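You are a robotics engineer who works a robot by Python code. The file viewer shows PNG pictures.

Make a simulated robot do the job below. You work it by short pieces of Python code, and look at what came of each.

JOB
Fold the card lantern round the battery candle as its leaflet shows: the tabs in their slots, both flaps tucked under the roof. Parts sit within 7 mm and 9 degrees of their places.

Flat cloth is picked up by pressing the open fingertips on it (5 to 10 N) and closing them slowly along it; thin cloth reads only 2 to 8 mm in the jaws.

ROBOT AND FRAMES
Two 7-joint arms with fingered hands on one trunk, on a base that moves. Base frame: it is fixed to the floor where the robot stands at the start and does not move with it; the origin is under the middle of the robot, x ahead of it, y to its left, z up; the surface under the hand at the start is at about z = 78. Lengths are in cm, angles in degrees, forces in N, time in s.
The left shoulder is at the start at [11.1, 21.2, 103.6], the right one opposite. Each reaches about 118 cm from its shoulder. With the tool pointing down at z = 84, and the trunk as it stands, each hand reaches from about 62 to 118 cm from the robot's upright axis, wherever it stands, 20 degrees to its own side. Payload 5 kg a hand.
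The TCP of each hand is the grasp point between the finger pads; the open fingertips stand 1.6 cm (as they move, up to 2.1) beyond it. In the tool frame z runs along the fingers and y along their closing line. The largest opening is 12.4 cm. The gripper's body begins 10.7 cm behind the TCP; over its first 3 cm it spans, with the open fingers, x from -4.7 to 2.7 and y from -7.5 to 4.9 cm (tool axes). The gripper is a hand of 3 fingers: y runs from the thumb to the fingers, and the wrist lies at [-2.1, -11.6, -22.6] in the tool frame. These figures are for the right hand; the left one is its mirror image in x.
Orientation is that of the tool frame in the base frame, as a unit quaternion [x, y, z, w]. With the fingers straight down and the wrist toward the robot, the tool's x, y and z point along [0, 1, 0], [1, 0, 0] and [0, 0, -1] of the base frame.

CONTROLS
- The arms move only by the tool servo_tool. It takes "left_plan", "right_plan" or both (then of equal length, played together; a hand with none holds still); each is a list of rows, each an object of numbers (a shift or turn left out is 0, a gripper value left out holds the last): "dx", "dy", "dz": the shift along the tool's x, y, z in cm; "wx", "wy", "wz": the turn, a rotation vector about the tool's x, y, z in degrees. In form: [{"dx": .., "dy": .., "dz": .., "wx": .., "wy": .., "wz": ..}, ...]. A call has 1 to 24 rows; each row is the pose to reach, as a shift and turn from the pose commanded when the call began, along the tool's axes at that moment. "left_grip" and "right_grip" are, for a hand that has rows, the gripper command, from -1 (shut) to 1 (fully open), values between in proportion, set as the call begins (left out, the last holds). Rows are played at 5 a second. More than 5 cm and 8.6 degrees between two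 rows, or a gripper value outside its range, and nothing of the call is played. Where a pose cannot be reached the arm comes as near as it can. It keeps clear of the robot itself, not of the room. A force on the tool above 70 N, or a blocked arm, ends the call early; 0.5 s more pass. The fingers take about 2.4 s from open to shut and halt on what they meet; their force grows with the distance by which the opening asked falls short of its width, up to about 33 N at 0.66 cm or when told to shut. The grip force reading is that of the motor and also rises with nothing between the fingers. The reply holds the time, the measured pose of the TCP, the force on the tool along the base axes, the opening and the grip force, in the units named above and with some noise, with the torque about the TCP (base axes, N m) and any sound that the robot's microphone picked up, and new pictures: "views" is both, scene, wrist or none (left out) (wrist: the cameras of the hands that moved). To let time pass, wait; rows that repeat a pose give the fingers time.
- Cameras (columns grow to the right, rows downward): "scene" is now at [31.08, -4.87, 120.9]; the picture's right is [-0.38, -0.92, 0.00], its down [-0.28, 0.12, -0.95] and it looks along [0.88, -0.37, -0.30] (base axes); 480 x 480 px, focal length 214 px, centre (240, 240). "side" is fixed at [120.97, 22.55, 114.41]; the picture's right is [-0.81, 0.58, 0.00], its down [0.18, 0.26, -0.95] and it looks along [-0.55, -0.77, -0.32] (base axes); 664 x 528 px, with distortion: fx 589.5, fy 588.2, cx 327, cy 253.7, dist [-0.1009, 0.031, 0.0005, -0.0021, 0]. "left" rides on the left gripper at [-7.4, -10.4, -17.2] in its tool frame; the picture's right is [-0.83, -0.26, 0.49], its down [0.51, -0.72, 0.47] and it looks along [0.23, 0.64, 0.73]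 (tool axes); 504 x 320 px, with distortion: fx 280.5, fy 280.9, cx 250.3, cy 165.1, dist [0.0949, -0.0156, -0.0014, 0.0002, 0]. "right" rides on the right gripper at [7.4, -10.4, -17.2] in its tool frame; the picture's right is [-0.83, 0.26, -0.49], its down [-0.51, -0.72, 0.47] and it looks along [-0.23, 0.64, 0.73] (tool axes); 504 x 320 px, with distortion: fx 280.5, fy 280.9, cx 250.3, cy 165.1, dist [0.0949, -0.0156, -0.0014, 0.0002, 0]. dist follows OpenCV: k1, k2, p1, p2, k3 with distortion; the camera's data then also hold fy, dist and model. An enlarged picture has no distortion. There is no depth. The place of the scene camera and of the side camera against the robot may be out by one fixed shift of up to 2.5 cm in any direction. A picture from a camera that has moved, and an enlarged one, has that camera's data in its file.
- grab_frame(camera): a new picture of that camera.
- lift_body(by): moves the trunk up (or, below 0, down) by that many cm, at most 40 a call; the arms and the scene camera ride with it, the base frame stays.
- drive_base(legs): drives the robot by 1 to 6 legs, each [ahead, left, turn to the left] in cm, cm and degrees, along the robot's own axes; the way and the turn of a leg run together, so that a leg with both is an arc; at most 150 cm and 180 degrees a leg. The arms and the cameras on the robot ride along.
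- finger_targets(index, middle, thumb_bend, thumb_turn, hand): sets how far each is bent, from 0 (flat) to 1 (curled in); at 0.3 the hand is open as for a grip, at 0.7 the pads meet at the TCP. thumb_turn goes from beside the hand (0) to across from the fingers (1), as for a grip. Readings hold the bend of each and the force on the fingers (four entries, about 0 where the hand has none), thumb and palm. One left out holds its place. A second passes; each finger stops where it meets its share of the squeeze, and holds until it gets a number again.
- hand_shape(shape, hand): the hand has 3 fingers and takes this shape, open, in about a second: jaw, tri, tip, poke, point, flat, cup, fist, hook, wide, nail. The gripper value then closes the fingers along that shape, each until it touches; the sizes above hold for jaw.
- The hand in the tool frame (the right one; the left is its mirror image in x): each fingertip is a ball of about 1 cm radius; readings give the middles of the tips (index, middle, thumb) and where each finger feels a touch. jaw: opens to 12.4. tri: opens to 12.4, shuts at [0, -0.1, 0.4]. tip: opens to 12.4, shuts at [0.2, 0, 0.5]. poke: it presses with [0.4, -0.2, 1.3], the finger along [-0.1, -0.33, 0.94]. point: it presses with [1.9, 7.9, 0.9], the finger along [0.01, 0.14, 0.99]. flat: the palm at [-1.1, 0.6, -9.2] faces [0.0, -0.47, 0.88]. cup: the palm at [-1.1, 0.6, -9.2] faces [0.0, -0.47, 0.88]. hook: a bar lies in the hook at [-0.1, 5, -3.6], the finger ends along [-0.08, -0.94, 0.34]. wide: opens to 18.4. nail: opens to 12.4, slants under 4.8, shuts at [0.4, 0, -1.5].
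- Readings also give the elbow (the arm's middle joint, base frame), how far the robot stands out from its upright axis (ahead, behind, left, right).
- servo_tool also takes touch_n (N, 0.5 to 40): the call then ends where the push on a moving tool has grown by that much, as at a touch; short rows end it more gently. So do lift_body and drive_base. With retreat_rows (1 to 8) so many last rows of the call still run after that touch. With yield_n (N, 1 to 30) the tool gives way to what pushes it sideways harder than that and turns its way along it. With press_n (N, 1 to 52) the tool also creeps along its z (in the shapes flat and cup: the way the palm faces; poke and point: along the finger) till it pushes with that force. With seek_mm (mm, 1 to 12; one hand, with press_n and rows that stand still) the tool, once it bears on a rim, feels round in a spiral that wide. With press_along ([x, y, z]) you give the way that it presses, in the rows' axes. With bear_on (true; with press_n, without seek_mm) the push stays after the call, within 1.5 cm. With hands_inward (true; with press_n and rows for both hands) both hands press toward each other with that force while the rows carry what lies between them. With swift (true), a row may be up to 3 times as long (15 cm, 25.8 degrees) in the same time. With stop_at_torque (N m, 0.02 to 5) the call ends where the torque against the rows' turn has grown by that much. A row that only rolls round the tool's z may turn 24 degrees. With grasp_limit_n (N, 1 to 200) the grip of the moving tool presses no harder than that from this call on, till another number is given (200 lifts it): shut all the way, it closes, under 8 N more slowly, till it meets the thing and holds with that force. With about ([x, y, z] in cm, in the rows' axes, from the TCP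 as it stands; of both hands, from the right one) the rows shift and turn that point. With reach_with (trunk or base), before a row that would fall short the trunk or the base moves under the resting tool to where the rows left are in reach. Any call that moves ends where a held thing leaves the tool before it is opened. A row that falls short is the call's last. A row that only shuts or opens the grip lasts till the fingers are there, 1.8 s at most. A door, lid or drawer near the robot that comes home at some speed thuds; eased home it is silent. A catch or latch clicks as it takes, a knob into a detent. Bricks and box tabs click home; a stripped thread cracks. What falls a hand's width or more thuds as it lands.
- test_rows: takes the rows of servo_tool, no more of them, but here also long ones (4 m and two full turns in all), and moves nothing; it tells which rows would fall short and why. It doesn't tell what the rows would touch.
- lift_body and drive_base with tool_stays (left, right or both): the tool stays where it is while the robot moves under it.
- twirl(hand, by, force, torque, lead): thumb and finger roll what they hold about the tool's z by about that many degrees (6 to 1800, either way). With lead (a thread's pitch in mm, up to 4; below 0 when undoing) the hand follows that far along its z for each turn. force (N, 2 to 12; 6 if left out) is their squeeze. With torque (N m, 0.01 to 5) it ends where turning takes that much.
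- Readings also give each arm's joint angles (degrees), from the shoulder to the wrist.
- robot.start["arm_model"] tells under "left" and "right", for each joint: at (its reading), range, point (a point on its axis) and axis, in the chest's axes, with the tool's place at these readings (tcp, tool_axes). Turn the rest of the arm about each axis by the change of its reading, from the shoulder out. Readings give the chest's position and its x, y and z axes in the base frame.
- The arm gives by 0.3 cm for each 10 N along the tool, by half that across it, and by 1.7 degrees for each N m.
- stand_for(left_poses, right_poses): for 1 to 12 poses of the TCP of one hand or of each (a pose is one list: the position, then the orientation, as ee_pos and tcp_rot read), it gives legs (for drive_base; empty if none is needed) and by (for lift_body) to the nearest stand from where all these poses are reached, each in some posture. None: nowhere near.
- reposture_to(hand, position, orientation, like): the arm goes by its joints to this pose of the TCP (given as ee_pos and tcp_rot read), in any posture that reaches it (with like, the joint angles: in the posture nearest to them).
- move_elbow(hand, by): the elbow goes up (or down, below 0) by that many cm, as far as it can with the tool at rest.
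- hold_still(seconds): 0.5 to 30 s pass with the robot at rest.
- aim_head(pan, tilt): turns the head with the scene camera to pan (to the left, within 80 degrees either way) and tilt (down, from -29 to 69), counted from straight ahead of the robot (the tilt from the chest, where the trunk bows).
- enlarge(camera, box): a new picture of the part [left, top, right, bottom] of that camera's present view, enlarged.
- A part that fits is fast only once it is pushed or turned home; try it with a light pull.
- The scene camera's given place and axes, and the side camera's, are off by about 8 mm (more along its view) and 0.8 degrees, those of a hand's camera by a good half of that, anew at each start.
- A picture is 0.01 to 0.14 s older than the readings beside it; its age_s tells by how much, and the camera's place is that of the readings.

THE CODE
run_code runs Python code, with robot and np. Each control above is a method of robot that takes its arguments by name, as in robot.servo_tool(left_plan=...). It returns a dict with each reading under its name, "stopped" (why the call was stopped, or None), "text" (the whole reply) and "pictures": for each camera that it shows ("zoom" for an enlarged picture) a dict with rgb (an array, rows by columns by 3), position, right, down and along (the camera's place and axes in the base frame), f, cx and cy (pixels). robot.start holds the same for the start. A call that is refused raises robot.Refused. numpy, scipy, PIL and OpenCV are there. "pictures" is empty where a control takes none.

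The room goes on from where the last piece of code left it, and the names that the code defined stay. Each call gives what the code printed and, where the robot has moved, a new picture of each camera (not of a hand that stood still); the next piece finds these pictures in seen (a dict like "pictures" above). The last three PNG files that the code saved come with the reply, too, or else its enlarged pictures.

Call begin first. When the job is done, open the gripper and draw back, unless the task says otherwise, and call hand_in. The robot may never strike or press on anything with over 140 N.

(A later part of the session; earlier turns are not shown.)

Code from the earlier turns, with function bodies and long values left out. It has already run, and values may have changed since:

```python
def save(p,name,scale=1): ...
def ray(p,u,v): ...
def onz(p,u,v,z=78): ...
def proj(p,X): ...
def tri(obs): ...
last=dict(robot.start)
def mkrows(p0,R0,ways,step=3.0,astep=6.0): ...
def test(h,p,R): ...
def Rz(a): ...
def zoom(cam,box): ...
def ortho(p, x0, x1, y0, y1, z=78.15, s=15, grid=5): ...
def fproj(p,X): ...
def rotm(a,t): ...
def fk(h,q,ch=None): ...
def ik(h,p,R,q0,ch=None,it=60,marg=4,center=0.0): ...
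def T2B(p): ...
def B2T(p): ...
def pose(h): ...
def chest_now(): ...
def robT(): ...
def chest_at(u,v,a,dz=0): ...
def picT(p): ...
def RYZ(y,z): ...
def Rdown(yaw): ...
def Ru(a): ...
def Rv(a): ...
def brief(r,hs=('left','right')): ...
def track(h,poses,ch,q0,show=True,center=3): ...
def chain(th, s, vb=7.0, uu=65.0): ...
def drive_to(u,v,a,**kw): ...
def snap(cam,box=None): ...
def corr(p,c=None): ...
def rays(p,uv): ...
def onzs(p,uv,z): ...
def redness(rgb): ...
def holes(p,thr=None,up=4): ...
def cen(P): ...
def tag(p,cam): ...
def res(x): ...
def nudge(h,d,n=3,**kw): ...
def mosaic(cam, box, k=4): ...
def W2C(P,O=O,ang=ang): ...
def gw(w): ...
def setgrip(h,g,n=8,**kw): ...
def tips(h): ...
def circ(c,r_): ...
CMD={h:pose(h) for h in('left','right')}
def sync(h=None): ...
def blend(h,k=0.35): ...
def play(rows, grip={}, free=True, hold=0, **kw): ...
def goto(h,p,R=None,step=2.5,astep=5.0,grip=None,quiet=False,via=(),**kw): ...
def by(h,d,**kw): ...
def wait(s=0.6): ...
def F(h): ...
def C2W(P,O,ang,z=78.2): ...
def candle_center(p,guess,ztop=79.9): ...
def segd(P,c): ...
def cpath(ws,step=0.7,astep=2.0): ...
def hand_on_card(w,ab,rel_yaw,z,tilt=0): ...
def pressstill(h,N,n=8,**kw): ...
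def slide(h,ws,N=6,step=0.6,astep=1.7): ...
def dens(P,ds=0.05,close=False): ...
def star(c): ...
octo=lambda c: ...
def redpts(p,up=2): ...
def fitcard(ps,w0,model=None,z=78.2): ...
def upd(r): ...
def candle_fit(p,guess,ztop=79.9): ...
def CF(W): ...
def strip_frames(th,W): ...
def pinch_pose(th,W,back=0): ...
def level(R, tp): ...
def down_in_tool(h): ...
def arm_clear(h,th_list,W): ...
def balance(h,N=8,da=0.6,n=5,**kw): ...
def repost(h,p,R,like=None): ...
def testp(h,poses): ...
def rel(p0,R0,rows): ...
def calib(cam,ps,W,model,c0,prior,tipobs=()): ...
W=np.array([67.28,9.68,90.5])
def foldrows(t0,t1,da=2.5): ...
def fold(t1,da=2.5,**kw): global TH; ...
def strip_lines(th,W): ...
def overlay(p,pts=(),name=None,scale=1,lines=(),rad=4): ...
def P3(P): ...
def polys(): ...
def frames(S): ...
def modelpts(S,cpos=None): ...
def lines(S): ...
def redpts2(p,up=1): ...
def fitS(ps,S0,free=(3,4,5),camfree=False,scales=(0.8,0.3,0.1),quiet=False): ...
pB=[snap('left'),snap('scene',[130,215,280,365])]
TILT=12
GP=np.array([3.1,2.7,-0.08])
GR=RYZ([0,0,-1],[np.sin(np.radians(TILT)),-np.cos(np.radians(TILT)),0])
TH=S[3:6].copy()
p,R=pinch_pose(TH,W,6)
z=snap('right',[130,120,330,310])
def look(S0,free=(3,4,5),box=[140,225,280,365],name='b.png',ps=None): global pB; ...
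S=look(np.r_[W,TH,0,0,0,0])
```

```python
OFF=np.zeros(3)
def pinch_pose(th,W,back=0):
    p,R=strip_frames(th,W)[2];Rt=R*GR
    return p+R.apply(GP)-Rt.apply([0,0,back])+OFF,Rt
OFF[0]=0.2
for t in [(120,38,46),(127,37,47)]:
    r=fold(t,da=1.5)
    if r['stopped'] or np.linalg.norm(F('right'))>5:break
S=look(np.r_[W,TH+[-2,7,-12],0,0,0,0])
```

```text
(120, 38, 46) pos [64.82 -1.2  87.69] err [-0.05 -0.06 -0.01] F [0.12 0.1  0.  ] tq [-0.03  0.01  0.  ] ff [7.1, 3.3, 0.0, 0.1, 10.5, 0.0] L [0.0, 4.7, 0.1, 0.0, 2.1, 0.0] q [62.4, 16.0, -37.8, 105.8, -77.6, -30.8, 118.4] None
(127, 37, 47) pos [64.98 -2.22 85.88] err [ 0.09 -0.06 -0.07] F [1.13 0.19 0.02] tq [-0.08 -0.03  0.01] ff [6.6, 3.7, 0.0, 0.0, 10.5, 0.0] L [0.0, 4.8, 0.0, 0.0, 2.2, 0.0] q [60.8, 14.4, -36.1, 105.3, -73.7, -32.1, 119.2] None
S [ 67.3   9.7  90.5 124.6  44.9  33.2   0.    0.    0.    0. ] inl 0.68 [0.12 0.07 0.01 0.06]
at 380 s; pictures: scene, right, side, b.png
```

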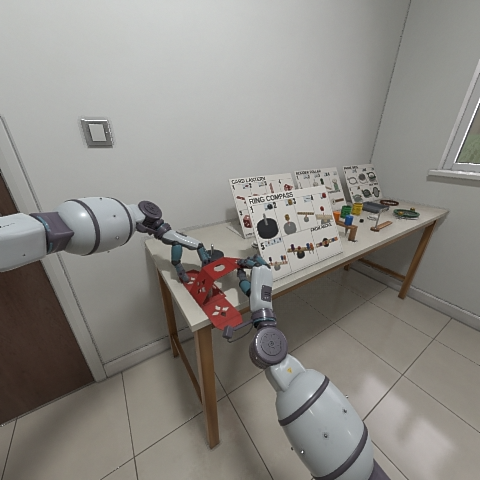

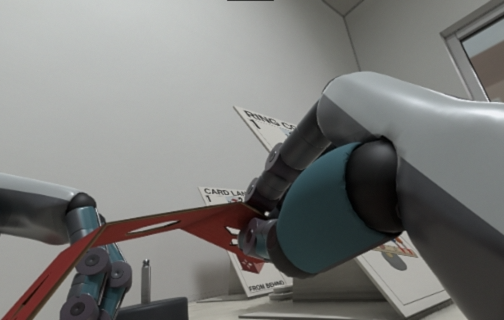

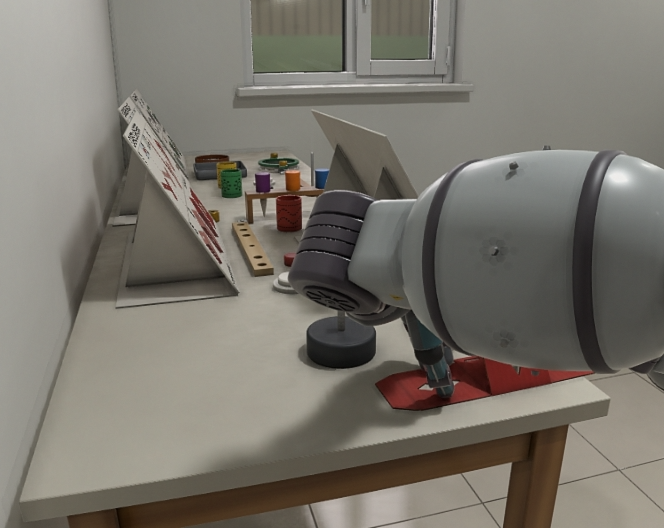

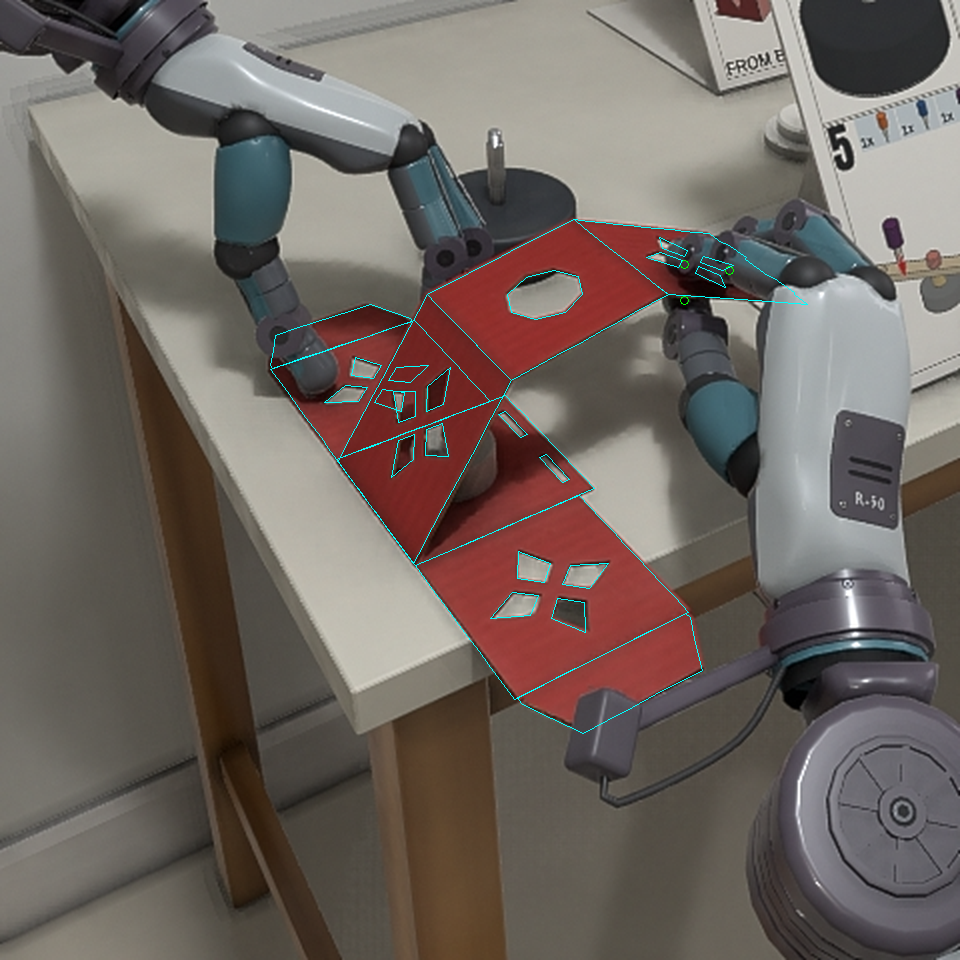

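```python
for t in [(108,40,45),(92,44,45)]:
    r=fold(t)
r=setgrip('right',-1,n=4,grasp_limit_n=20)
for t in [(92,48,70),(92,52,95)]:
    r=fold(t)
    if r['stopped'] or np.linalg.norm(F('right'))>6:break
S=look(np.r_[W,TH+[-2,4,-12],0,0,0,0])
```

```text
(108, 40, 45) pos [64.85  0.91 90.3 ] err [-0.01 -0.12  0.02] F [-0.39 -0.37  0.23] tq [-0.06 -0.03  0.  ] ff [6.4, 3.9, 0.0, 0.0, 10.2, 0.0] L [0.0, 4.7, 0.0, 0.0, 2.0, 0.0] q [64.4, 17.3, -39.7, 106.9, -83.4, -28.6, 115.8] None
(92, 44, 45) pos [64.74  4.51 92.69] err [-0.09  0.05 -0.01] F [-0.22 -0.3   0.48] tq [-0.04  0.03  0.04] ff [6.7, 4.1, 0.0, 0.0, 10.5, 0.1] L [0.0, 4.7, 0.0, 0.1, 2.0, 0.0] q [67.1, 18.9, -43.2, 108.4, -88.3, -26.7, 111.5] None
(92, 48, 70) pos [64.69  4.32 90.76] err [-0.13 -0.15 -0.01] F [-0.1  -0.65  0.2 ] tq [-0.04  0.01 -0.01] ff [12.5, 5.9, 0.1, 0.0, 18.3, 0.1] L [0.1, 4.6, 0.1, 0.0, 2.2, 0.1] q [63.6, 12.8, -41.7, 111.3, -65.5, -39.0, 107.1] None
(92, 52, 95) pos [64.96  5.07 89.08] err [ 0.14 -0.1  -0.11] F [-0.57 -0.46  0.32] tq [-0.01 -0.04  0.04] ff [12.9, 5.6, 0.1, 0.0, 18.2, 0.0] L [0.0, 4.7, 0.1, 0.1, 2.3, 0.1] q [66.2, 11.1, -45.2, 114.3, -47.5, -58.8, 114.9] None
S [67.3  9.7 90.5 88.2 59.  83.8  0.   0.   0.   0. ] inl 0.63 [ 0.17  0.1  -0.04  0.01]
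at 391 s; pictures: scene, right, side, b.png
```

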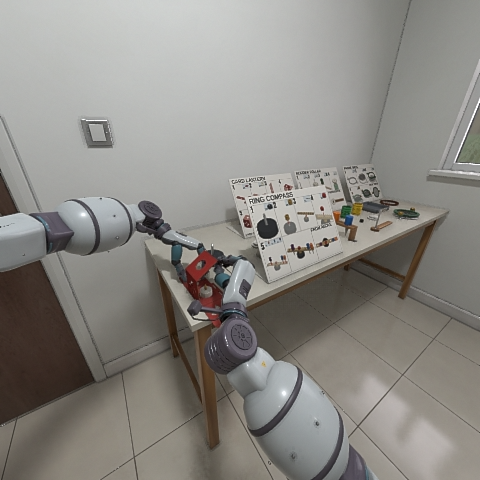

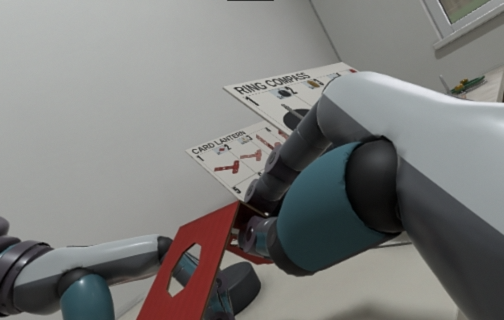

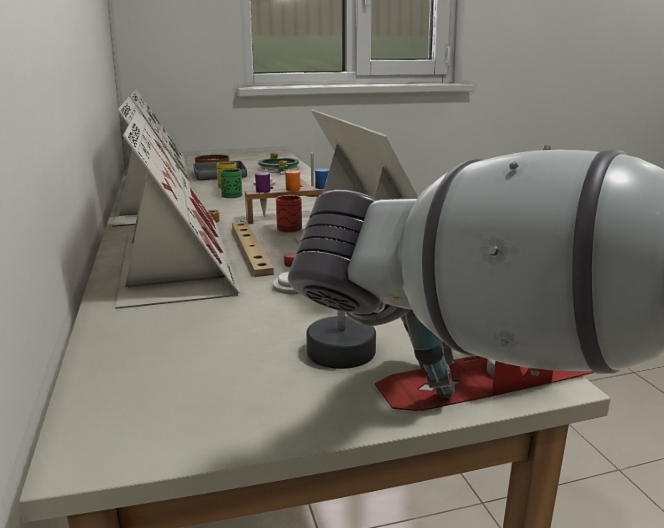

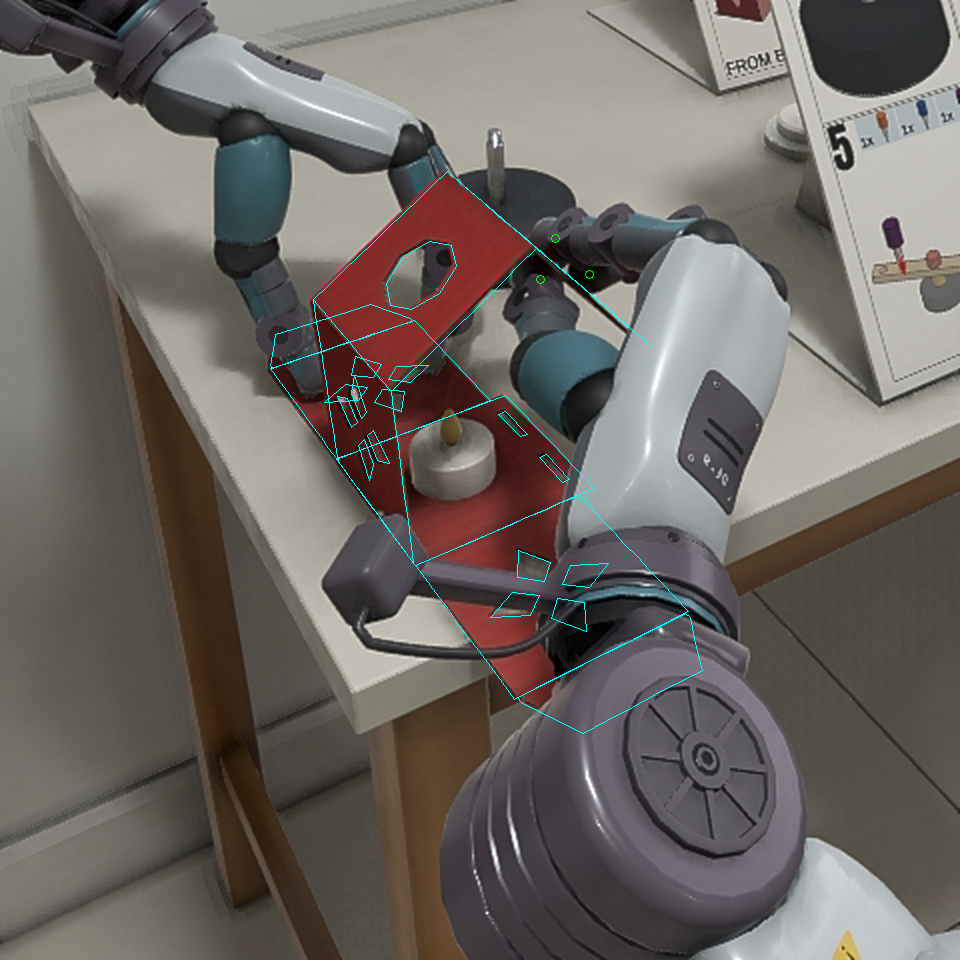

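```python
def regrasp_model(S):
    global GP,GR,TH
    p,R=strip_frames(S[3:6],W)[2];pc,Rc_=CMD['right']
    GP=R.inv().apply(pc-OFF-p);GR=R.inv()*Rc_;TH=S[3:6].copy();print('GP',GP,GR.as_matrix()[:,1])
regrasp_model(S)
for t in [(90,60,104),(90,66,96),(90,78,91)]:
    r=fold(t,da=2)
    if r['stopped'] or np.linalg.norm(F('right'))>6:break
S=look(np.r_[W,TH,0,0,0,0])
zl=snap('left',[230,110,390,230]);overlay(zl,[],'a.png',2,lines(S))
```

```text
GP [ 3.01  2.7  -0.14] [ 0.14  0.   -0.99]
(90, 60, 104) pos [64.87  5.74 88.27] err [0.05 0.02 0.02] F [-0.21 -0.58 -0.06] tq [-0.01 -0.01 -0.02] ff [12.8, 5.8, 0.0, 0.1, 18.3, 0.0] L [0.0, 4.7, 0.1, 0.0, 2.2, 0.1] q [70.8, 11.4, -47.6, 116.2, -32.7, -73.8, 127.0] None
(90, 66, 96) pos [64.76  5.22 87.52] err [-0.06 -0.01 -0.01] F [ 0.24 -0.38  0.14] tq [-0.02 -0.04 -0.02] ff [13.1, 5.4, 0.0, 0.0, 18.3, 0.0] L [0.0, 4.6, 0.1, 0.1, 2.2, 0.0] q [70.4, 12.2, -47.9, 115.6, -34.1, -72.2, 127.3] None
(90, 78, 91) pos [64.87  5.   85.99] err [ 0.05 -0.07  0.18] F [-0.36 -0.19  0.37] tq [-0.03  0.02 -0.04] ff [13.3, 5.4, 0.0, 0.0, 18.3, 0.1] L [0.0, 4.4, 0.1, 0.0, 2.2, 0.0] q [68.7, 11.2, -46.2, 115.5, -31.2, -72.8, 130.1] None
S [67.3  9.7 90.5 90.4 77.  92.5  0.   0.   0.   0. ] inl 0.69 [ 0.21  0.09 -0.05  0.02]
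at 398 s; pictures: scene, right, side, b.png, a.png
```

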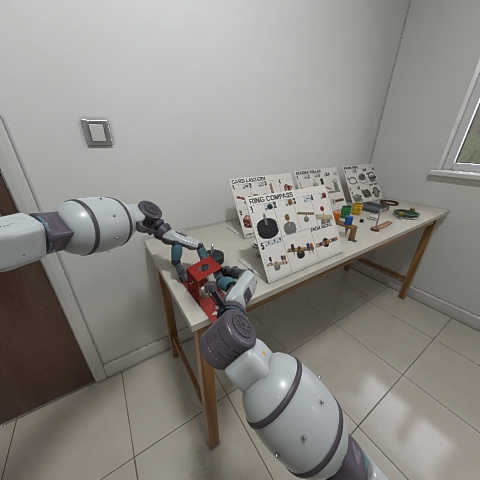

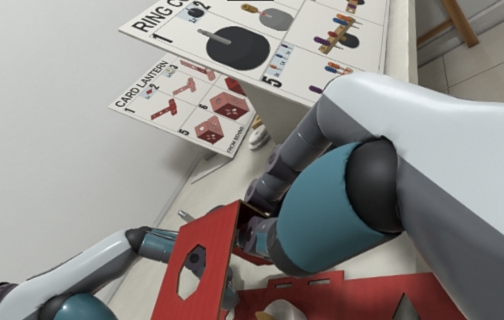

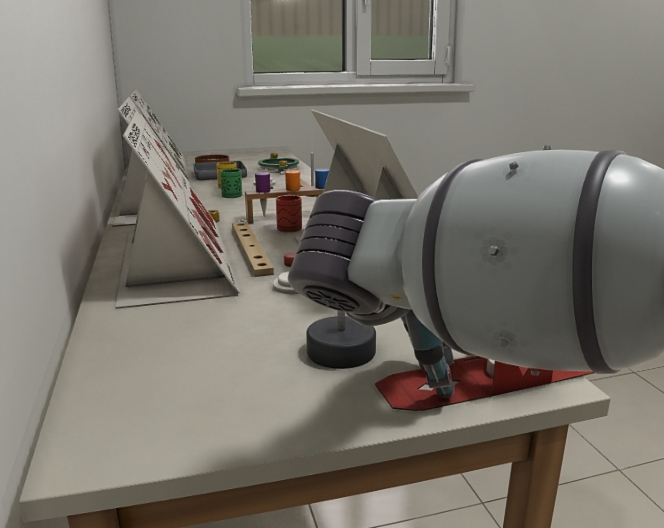

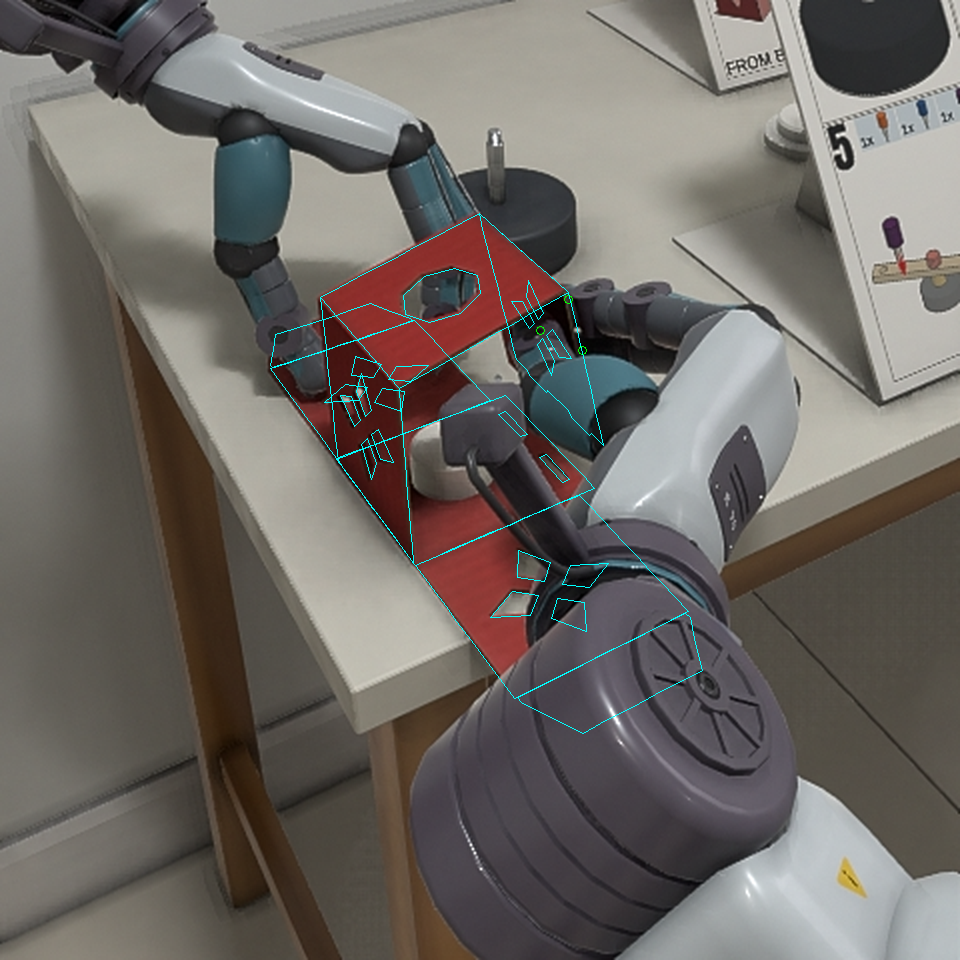

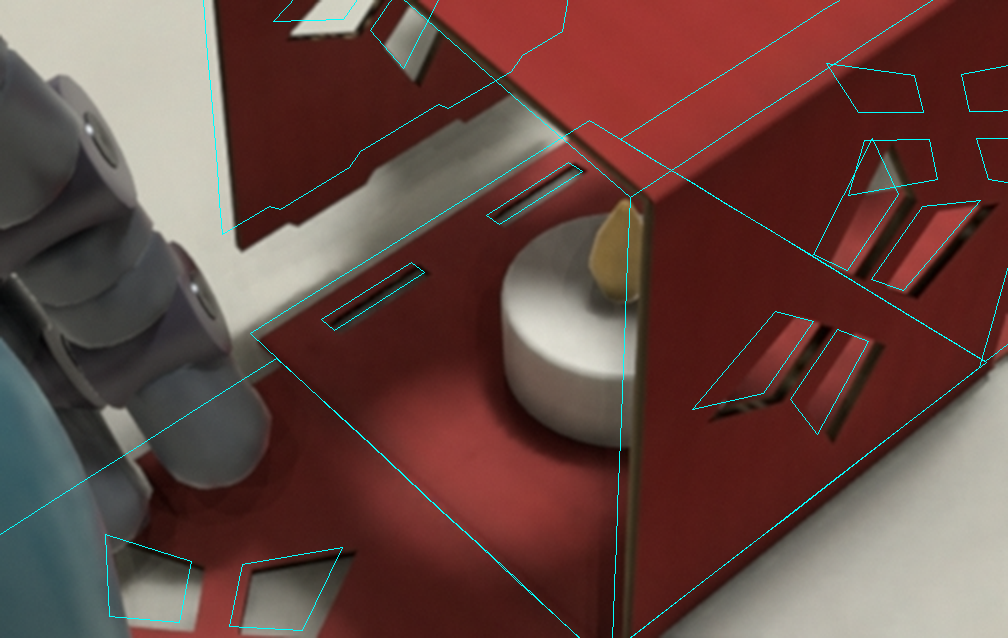

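```python
r=fold((90,85.5,92.5),da=1)
S=look(np.r_[W,TH,0,0,0,0],name=None)
def slotview(name='a.png',S=None):
    zl=snap('left',[252,140,332,190]);overlay(zl,[],name,2,[] if S is None else lines(S));return zl
zl=slotview()
zr=snap('right',[220,215,380,315]);overlay(zr,[],'b.png',2,[])
```

```text
(90, 85.5, 92.5) pos [64.83  5.34 84.61] err [ 0.02 -0.05 -0.07] F [ 0.24 -0.5   0.14] tq [-0.02  0.   -0.03] ff [14.5, 4.2, 0.0, 0.0, 18.2, 0.0] L [0.0, 4.6, 0.0, 0.1, 2.3, 0.1] q [68.5, 10.6, -45.2, 115.6, -25.9, -75.2, 134.4] None
S [67.3  9.7 90.5 90.6 85.8 92.6  0.   0.   0.   0. ] inl 0.65 [ 0.21  0.09 -0.01  0.03]
at 400 s; pictures: scene, right, side, a.png, b.png
```

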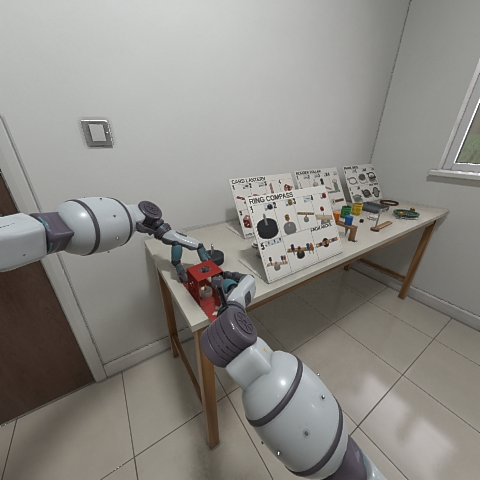

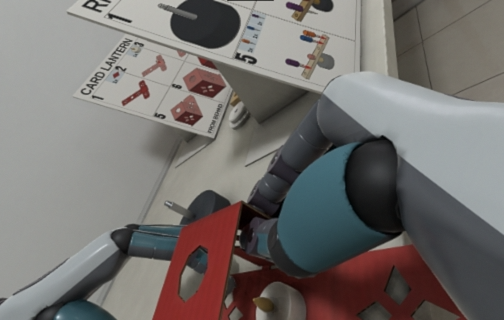

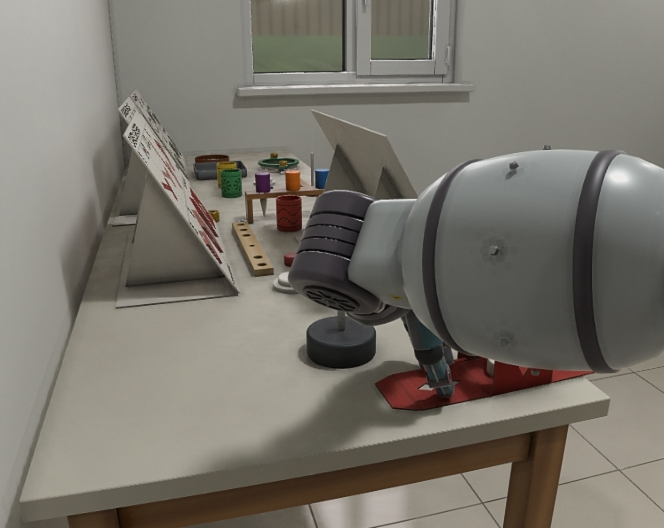

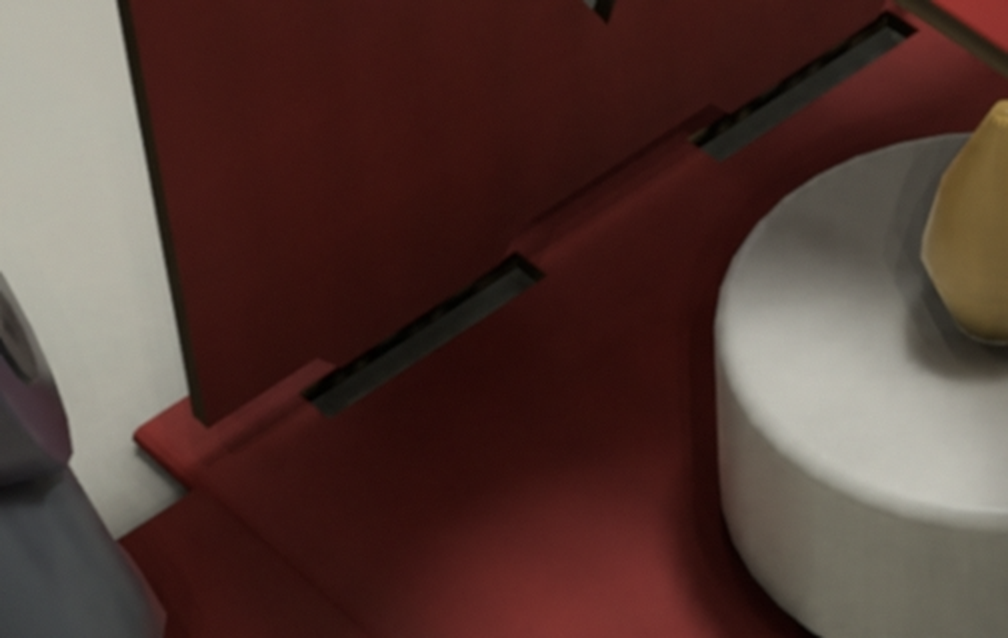

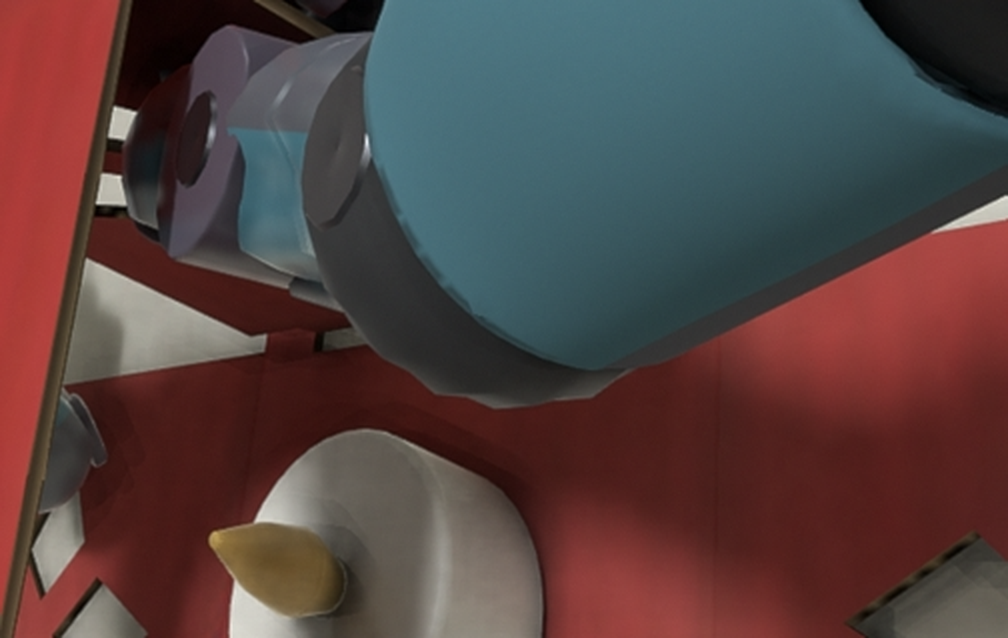

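```python
def shifted(p,refs,scale=2):
    pc=corr(p);d=np.mean([np.array(uv)/scale-.25-fproj(pc,C2W([ab],W[:2],W[2]))[0] for uv,ab in refs],0)
    print([np.round(np.array(uv)/scale-.25-fproj(pc,C2W([ab],W[:2],W[2]))[0]-d,1) for uv,ab in refs])
    pc['cx']+=d[0];pc['cy']+=d[1];return pc
pl=shifted(zl,[((303,395),(-4.24,-3.08)),((328,416),(-3.86,-3.08)),((519,253),(-4.24,-.93)),((545,273),(-3.86,-.93)),((133,436),(-4.87,-4.27))])
pr=shifted(zr,[((313,352),(-3.86,-3.08)),((266,352),(-4.03,-4.28))])
X,e=tri([(pl,105,212.3),(pr,125.3,168)]);print(W2C(X,W[:2],W[2]),X[2]-78.2,e)
o,d=ray(pl,105,212.3)
for h in(0.2,0.4,0.5,0.6,0.8): X=o+d*(78.2+h-o[2])/d[2];print(h,W2C(X,W[:2],W[2]))
```

```text
[array([0.6, 1.6]), array([-2., -1.]), array([ 1.7, -1.8]), array([-1. , -3.9]), array([0.7, 5.2])]
[array([-1. , -0.5]), array([1. , 0.5])]
[[-4.04 -4.04]] 0.495721302553747 [0.00949592062039164, 0.00949592062039124]
0.2 [[-4.28 -3.91]]
0.4 [[-4.11 -4.  ]]
0.5 [[-4.03 -4.05]]
0.6 [[-3.95 -4.09]]
0.8 [[-3.78 -4.19]]
at 400 s; pictures: none, as the robot has not moved
```

```python
r=fold((90,87.2,92.2),da=0.5)
r=by('right',[0,0,-0.55],step=0.05,touch_n=3,free=False,hold=2)
print(r['text'][-700:])
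zl=slotview()
```

```text
(90, 87.2, 92.2) pos [64.83  5.36 84.53] err [ 0.01 -0.08  0.09] F [ 0.35 -0.26  0.15] tq [ 0.   -0.03 -0.02] ff [14.2, 4.2, 0.0, 0.0, 18.2, 0.0] L [0.0, 4.7, 0.0, 0.0, 2.1, 0.1] q [68.2, 10.2, -44.5, 115.7, -24.7, -75.5, 134.6] None
right T [64.79  5.41 84.27] y [ 0.   -0.99 -0.13] z [ 0.98  0.03 -0.2 ] F [-0.93 -0.66  2.8 ] w 0.01 ff [14.6, 4.1, 0.0, 0.1, 18.7, 0.1] 
   q [68.0, 10.2, -44.5, 115.7, -24.9, -75.3, 134.6] elb [ 7.02  3.46 64.63]
STOPPED stopped in row 7 (right hand): the force on the tool changed by as much as was asked; the commanded pose now lies on the row's line, as far along as the tool got
, 0.25]]
right_touch: [[0.51, -0.22, 0.49], [-1.73, -0.05, 0.29], [-0.01, -0.39, 0.32]]
right_joint angles: [68.0, 10.2, -44.5, 115.7, -24.9, -75.3, 134.6]
right_elbow: [7.78, 0.85, 64.63]
right joints allow a turn about the tool's z of: [100.0, -260.0]
trunk travel left (down, up): [-23.4, 32.9]
robot x, y, heading: [10.39, 46.55, -57.0]
stands out: [98.9, 30.2, 54.6, 35.8]
chest position: [15.74, 38.72, 105.77]
chest axes: [[0.4302, -0.6586, -0.6174], [0.8373, 0.5467, 0.0002], [0.3374, -0.5171, 0.7867]]
head pan, tilt: [3.1, 24.9]
stopped in row 7 (right hand): the force on the tool changed by as much as was asked; the commanded pose now lies on the row's line, as far along as the tool got
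at 403 s; pictures: scene, right, side, a.png
```

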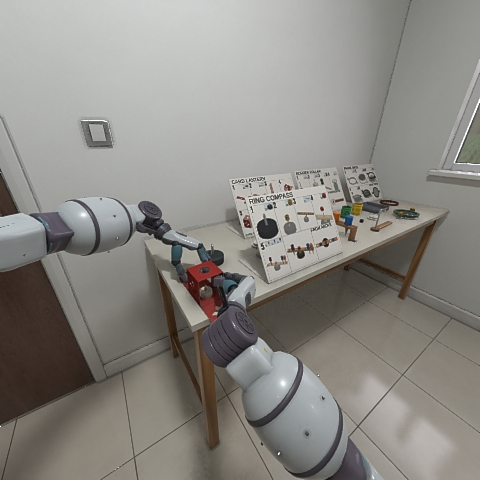

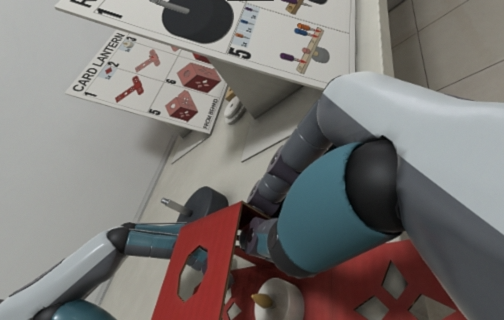

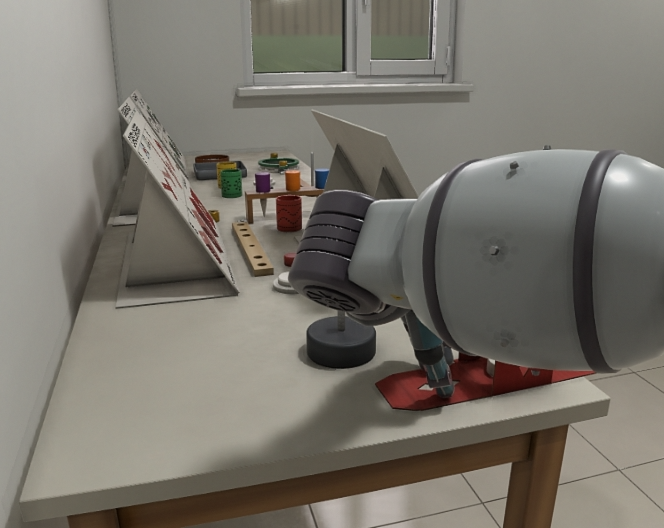

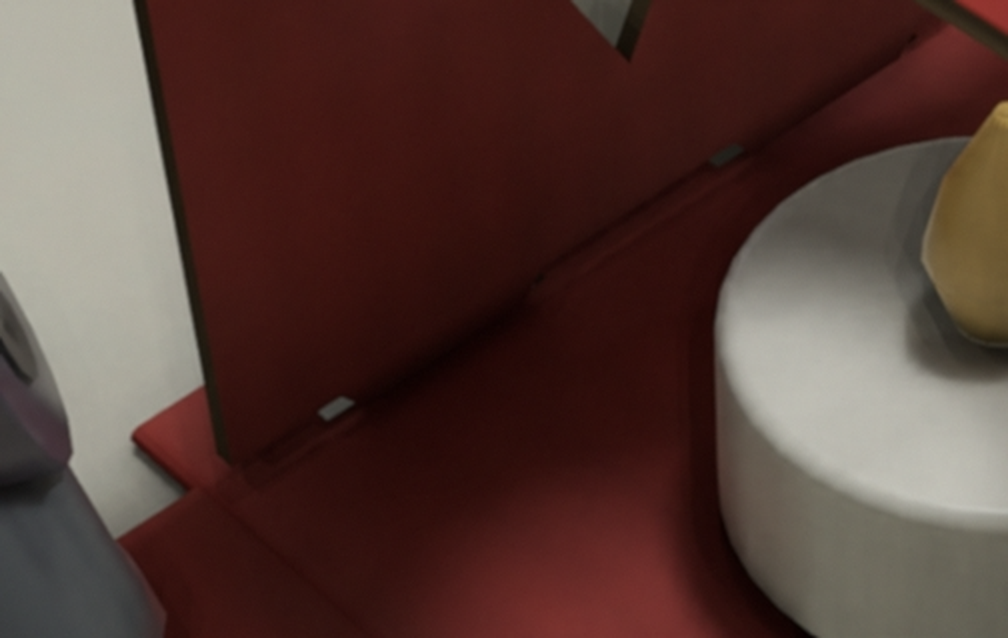

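```python
pl=shifted(zl,[((330,421),(-3.86,-3.08)),((132,437),(-4.87,-4.27))])
o,d=ray(pl,232/2,463/2)
for h in(0,0.1,0.2,0.3): X=o+d*(78.2+h-o[2])/d[2];print(h,W2C(X,W[:2],W[2]))
def sounds(r): return [l for l in r['text'].split('\n') if any(k in l.lower() for k in('sound','click','hear','thud','micro'))]
for i in range(4):
    r=by('right',[0,-0.06,-0.02],step=0.03,free=False,hold=3,quiet=True);print(pose('right')[0],F('right'),sounds(r))
    if sounds(r) or F('right')[2]<1.2:break
zl=slotview()
```

```text
[array([-0.6, -2.1]), array([0.6, 2.1])]
0 [[-4.06 -3.88]]
0.1 [[-3.98 -3.93]]
0.2 [[-3.9  -3.97]]
0.3 [[-3.82 -4.02]]
[64.79  5.41 84.27] [-0.63  0.31  2.05] []
[64.86  5.25 84.45] [-1.66  0.6   1.82] []
[64.84  5.22 84.44] [-1.15  0.17  1.49] []
[64.65  5.18 84.45] [0.38 0.66 2.69] []
at 409 s; pictures: scene, side, a.png
```

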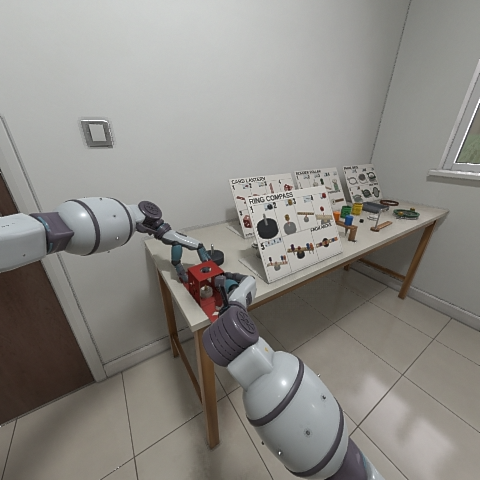

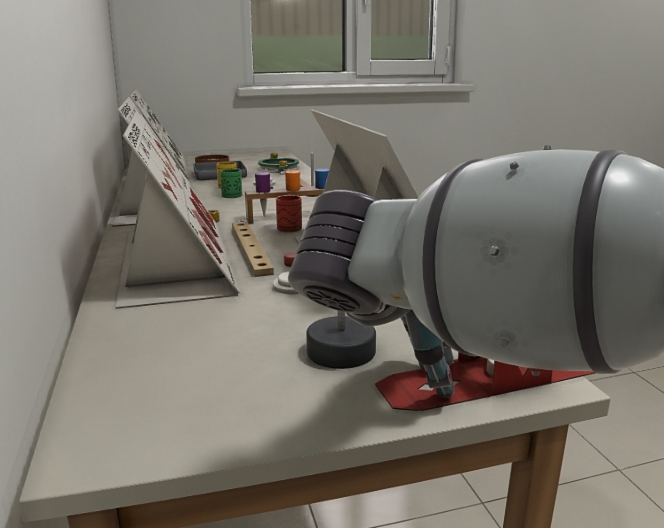

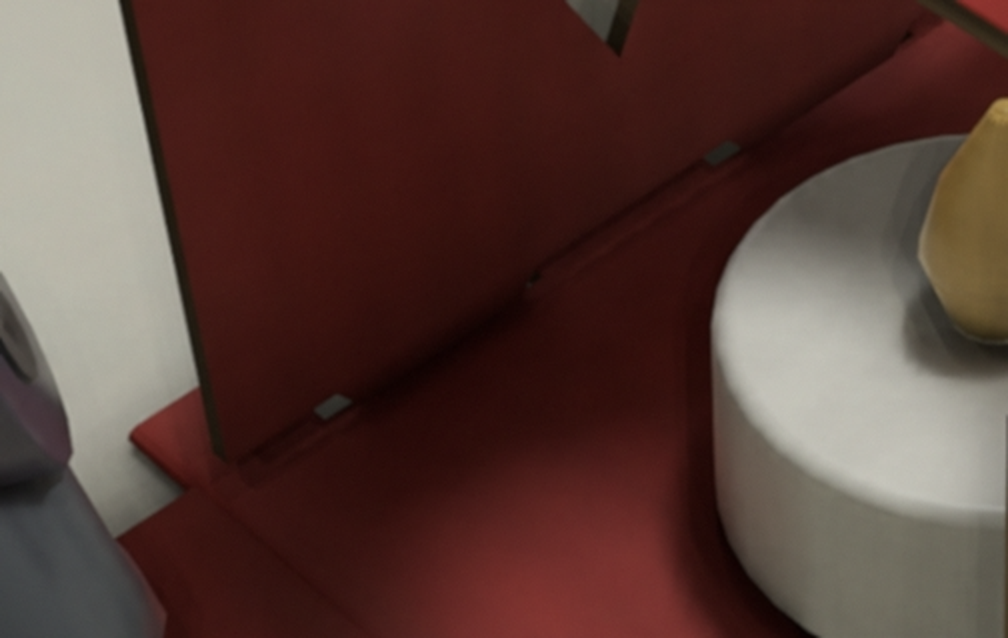

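```python
r=by('right',[0,0,0.22],step=0.06,free=False,hold=3)
zl=slotview()
zr=snap('right',[220,215,380,315]);overlay(zr,[],'b.png',2,[])
```

```text
right T [64.86  5.17 84.58] y [ 0.   -0.99 -0.13] z [ 0.98  0.03 -0.21] F [-0.51  0.24 -0.6 ] w 0.01 ff [14.4, 4.5, 0.0, 0.2, 18.7, 0.1] 
   q [68.1, 10.1, -44.2, 115.6, -24.6, -75.3, 134.3] elb [ 7.43  3.8  64.57]
at 410 s; pictures: scene, side, a.png, b.png
```

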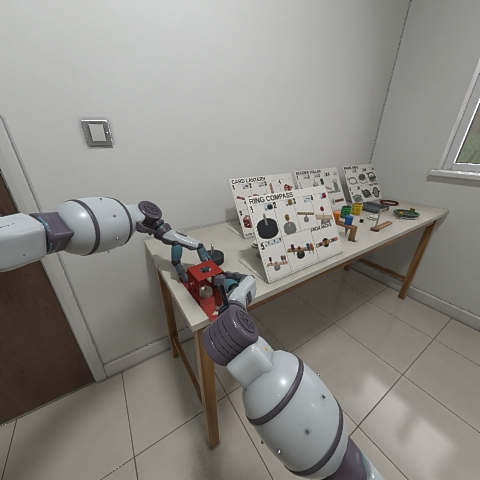

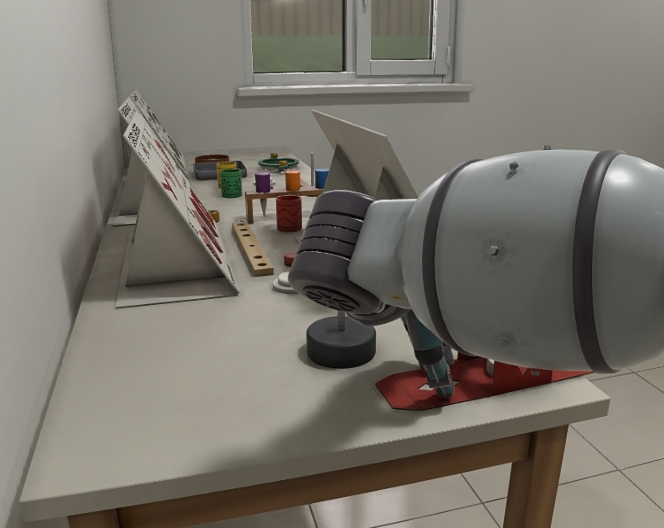

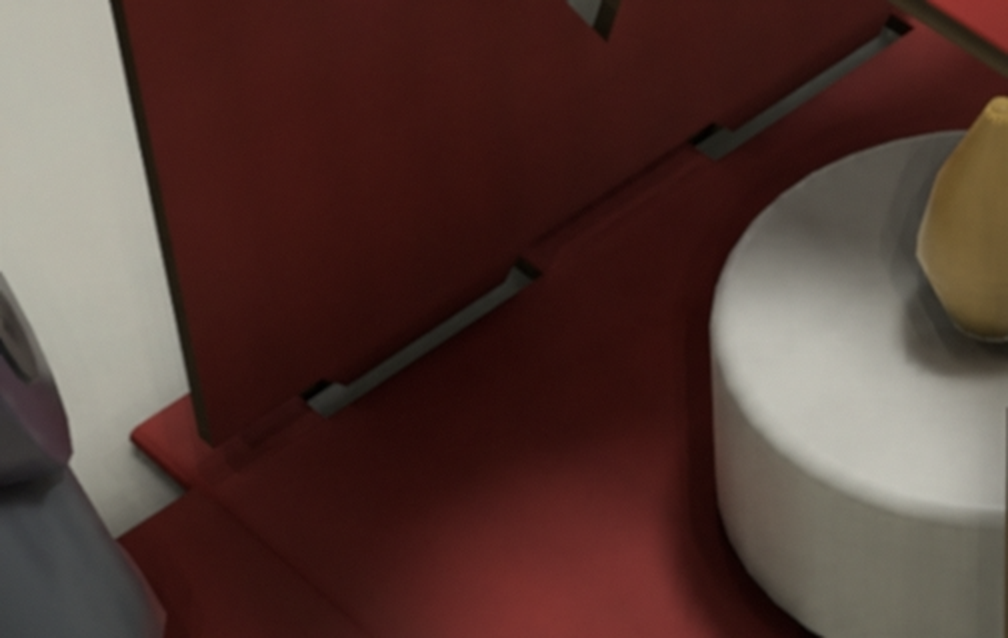

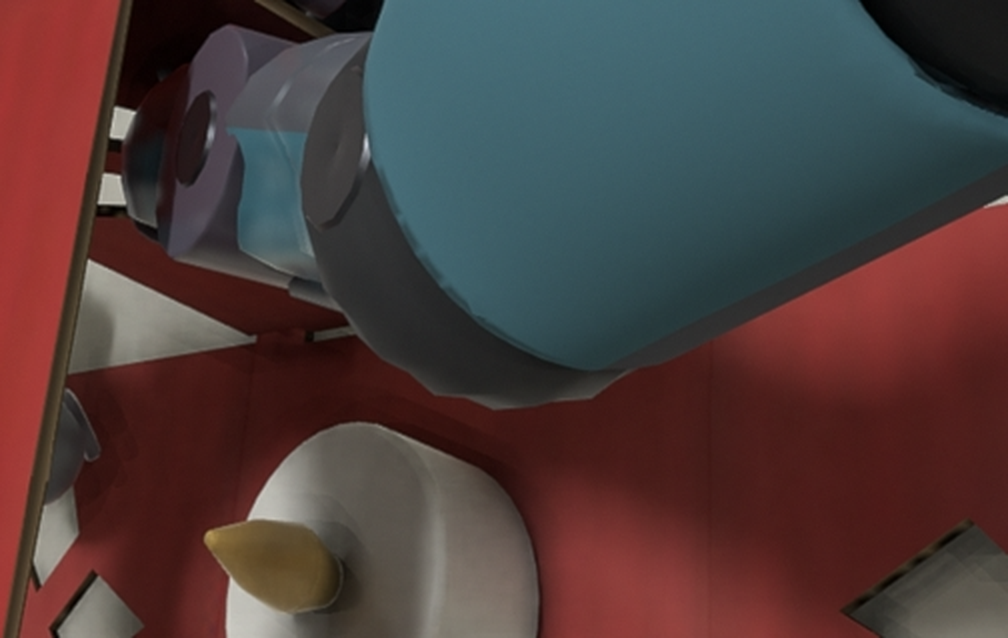

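```python
r=by('right',[0,0,-0.6],step=0.05,touch_n=4,free=False,hold=2)
print(sounds(r),r['text'][-300:])
zl=slotview()
```

```text
right T [64.82  5.13 84.2 ] y [ 0.   -0.99 -0.13] z [ 0.98  0.03 -0.21] F [-0.44 -1.12  2.  ] w 0.01 ff [15.1, 3.9, 0.1, 0.0, 19.1, 0.0] 
   q [67.7, 10.2, -44.1, 115.5, -24.8, -74.8, 134.4] elb [ 6.82  3.57 64.62]
STOPPED stopped in row 13 (right hand): the force on the tool changed by as much as was asked; the commanded pose now lies on the row's line, as far along as the tool got
  > heard: click, click
['heard: click, click'] t axes: [[0.4302, -0.6586, -0.6174], [0.8373, 0.5467, 0.0002], [0.3374, -0.5171, 0.7867]]
head pan, tilt: [3.1, 24.9]
heard: click, click
stopped in row 13 (right hand): the force on the tool changed by as much as was asked; the commanded pose now lies on the row's line, as far along as the tool got
at 413 s; pictures: scene, right, side, a.png
```

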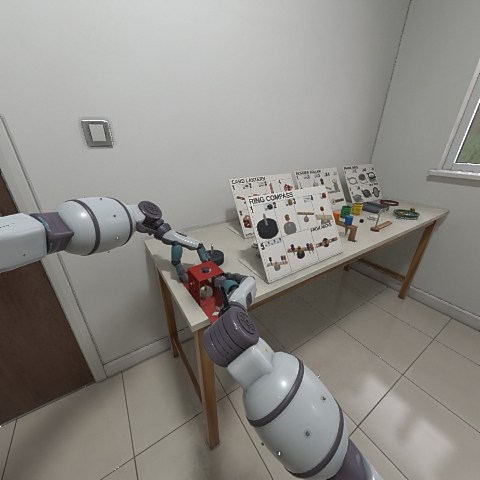

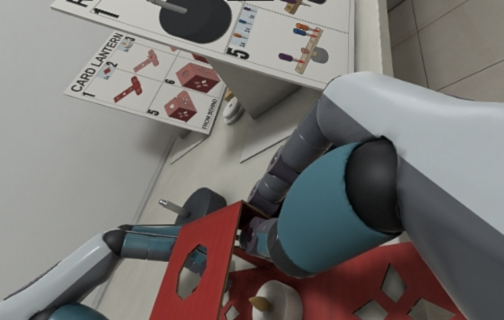

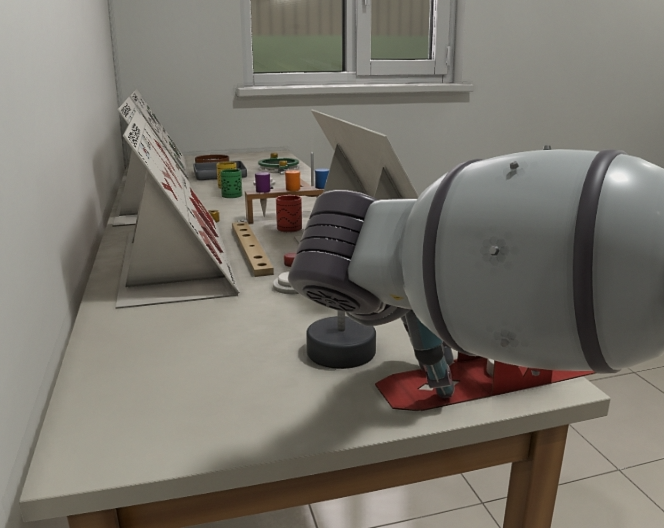

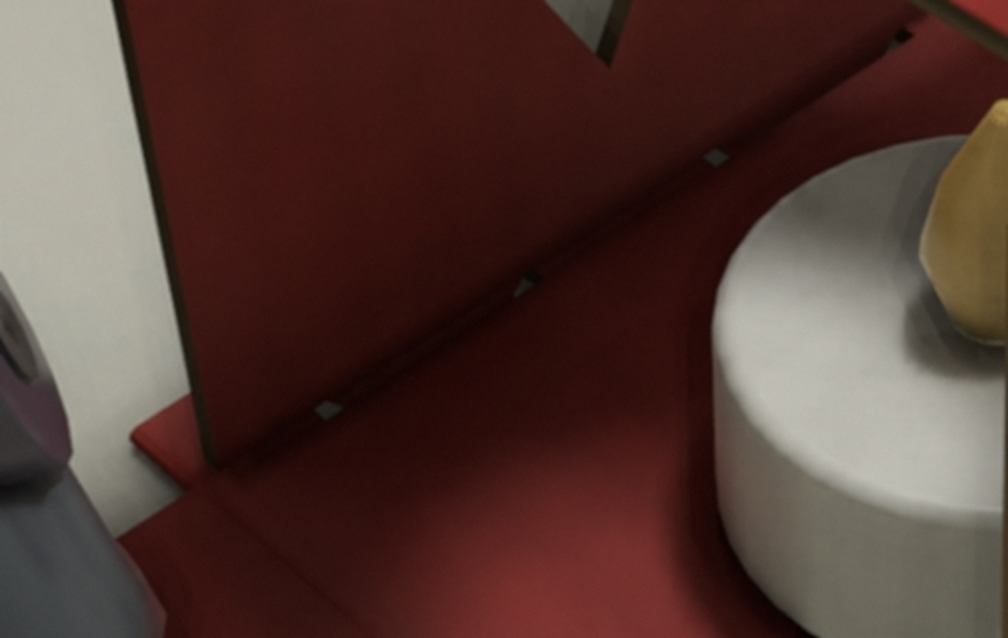

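```python
r=by('right',[0,0,-0.12],step=0.04,free=False,hold=4);print(F('right'))
r=by('right',[0,0,0.08],step=0.04,free=False,hold=2,quiet=True)
r=setgrip('right',gw(2.4),n=8);brief(r,['right'])
p,R=CMD['right'];goto('right',p-R.apply([0,0,7]),R,step=0.6)
p,R=CMD['right'];goto('right',p+[-5,-8,4],R,step=1.5)
wait(1)
S=look(np.r_[W,90,90,90,0,0,0,0],box=[150,245,260,355])
zl=slotview()
```

```text
right T [64.81  5.14 84.19] y [ 0.   -0.99 -0.13] z [ 0.98  0.03 -0.21] F [-1.65 -1.03  3.4 ] w 0.01 ff [15.7, 4.1, 0.0, 0.0, 18.9, 0.0] 
   q [67.6, 10.1, -44.1, 115.5, -24.9, -74.8, 134.4] elb [ 6.82  3.57 64.62]
[-1.64 -0.85  3.61]
right T [64.87  5.05 84.08] y [ 0.   -0.99 -0.13] z [ 0.98  0.03 -0.21] F [0.32 0.01 0.3 ] w 2.58 ff [0.0, 0.0, 0.0, 0.1, 0.1, 0.0] 
   q [67.7, 10.2, -44.0, 115.5, -24.8, -74.8, 134.3] elb [ 6.82  3.57 64.62]
right T [57.99  4.88 85.52] y [ 0.   -0.99 -0.13] z [ 0.98  0.03 -0.21] F [ 1.04  0.06 -0.1 ] w 2.58 ff [0.0, 0.0, 0.0, 0.1, 0.0, 0.0] 
   q [63.7, 14.6, -42.5, 125.8, -23.4, -78.7, 132.1] elb [ 2.4   2.48 63.55]
right T [52.91 -3.15 89.53] y [ 0.01 -0.99 -0.13] z [ 0.98  0.03 -0.21] F [-0.51  0.24  0.3 ] w 2.58 ff [0.0, 0.0, 0.0, 0.0, 0.0, 0.1] 
   q [64.7, 23.6, -33.8, 131.2, -11.4, -78.5, 129.8] elb [-2.21 -3.74 65.74]
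S [67.3  9.7 90.5 92.3 87.5 93.2  0.   0.   0.   0. ] inl 0.68 [0.2  0.11 0.03 0.07]
at 424 s; pictures: scene, right, side, b.png, a.png
```

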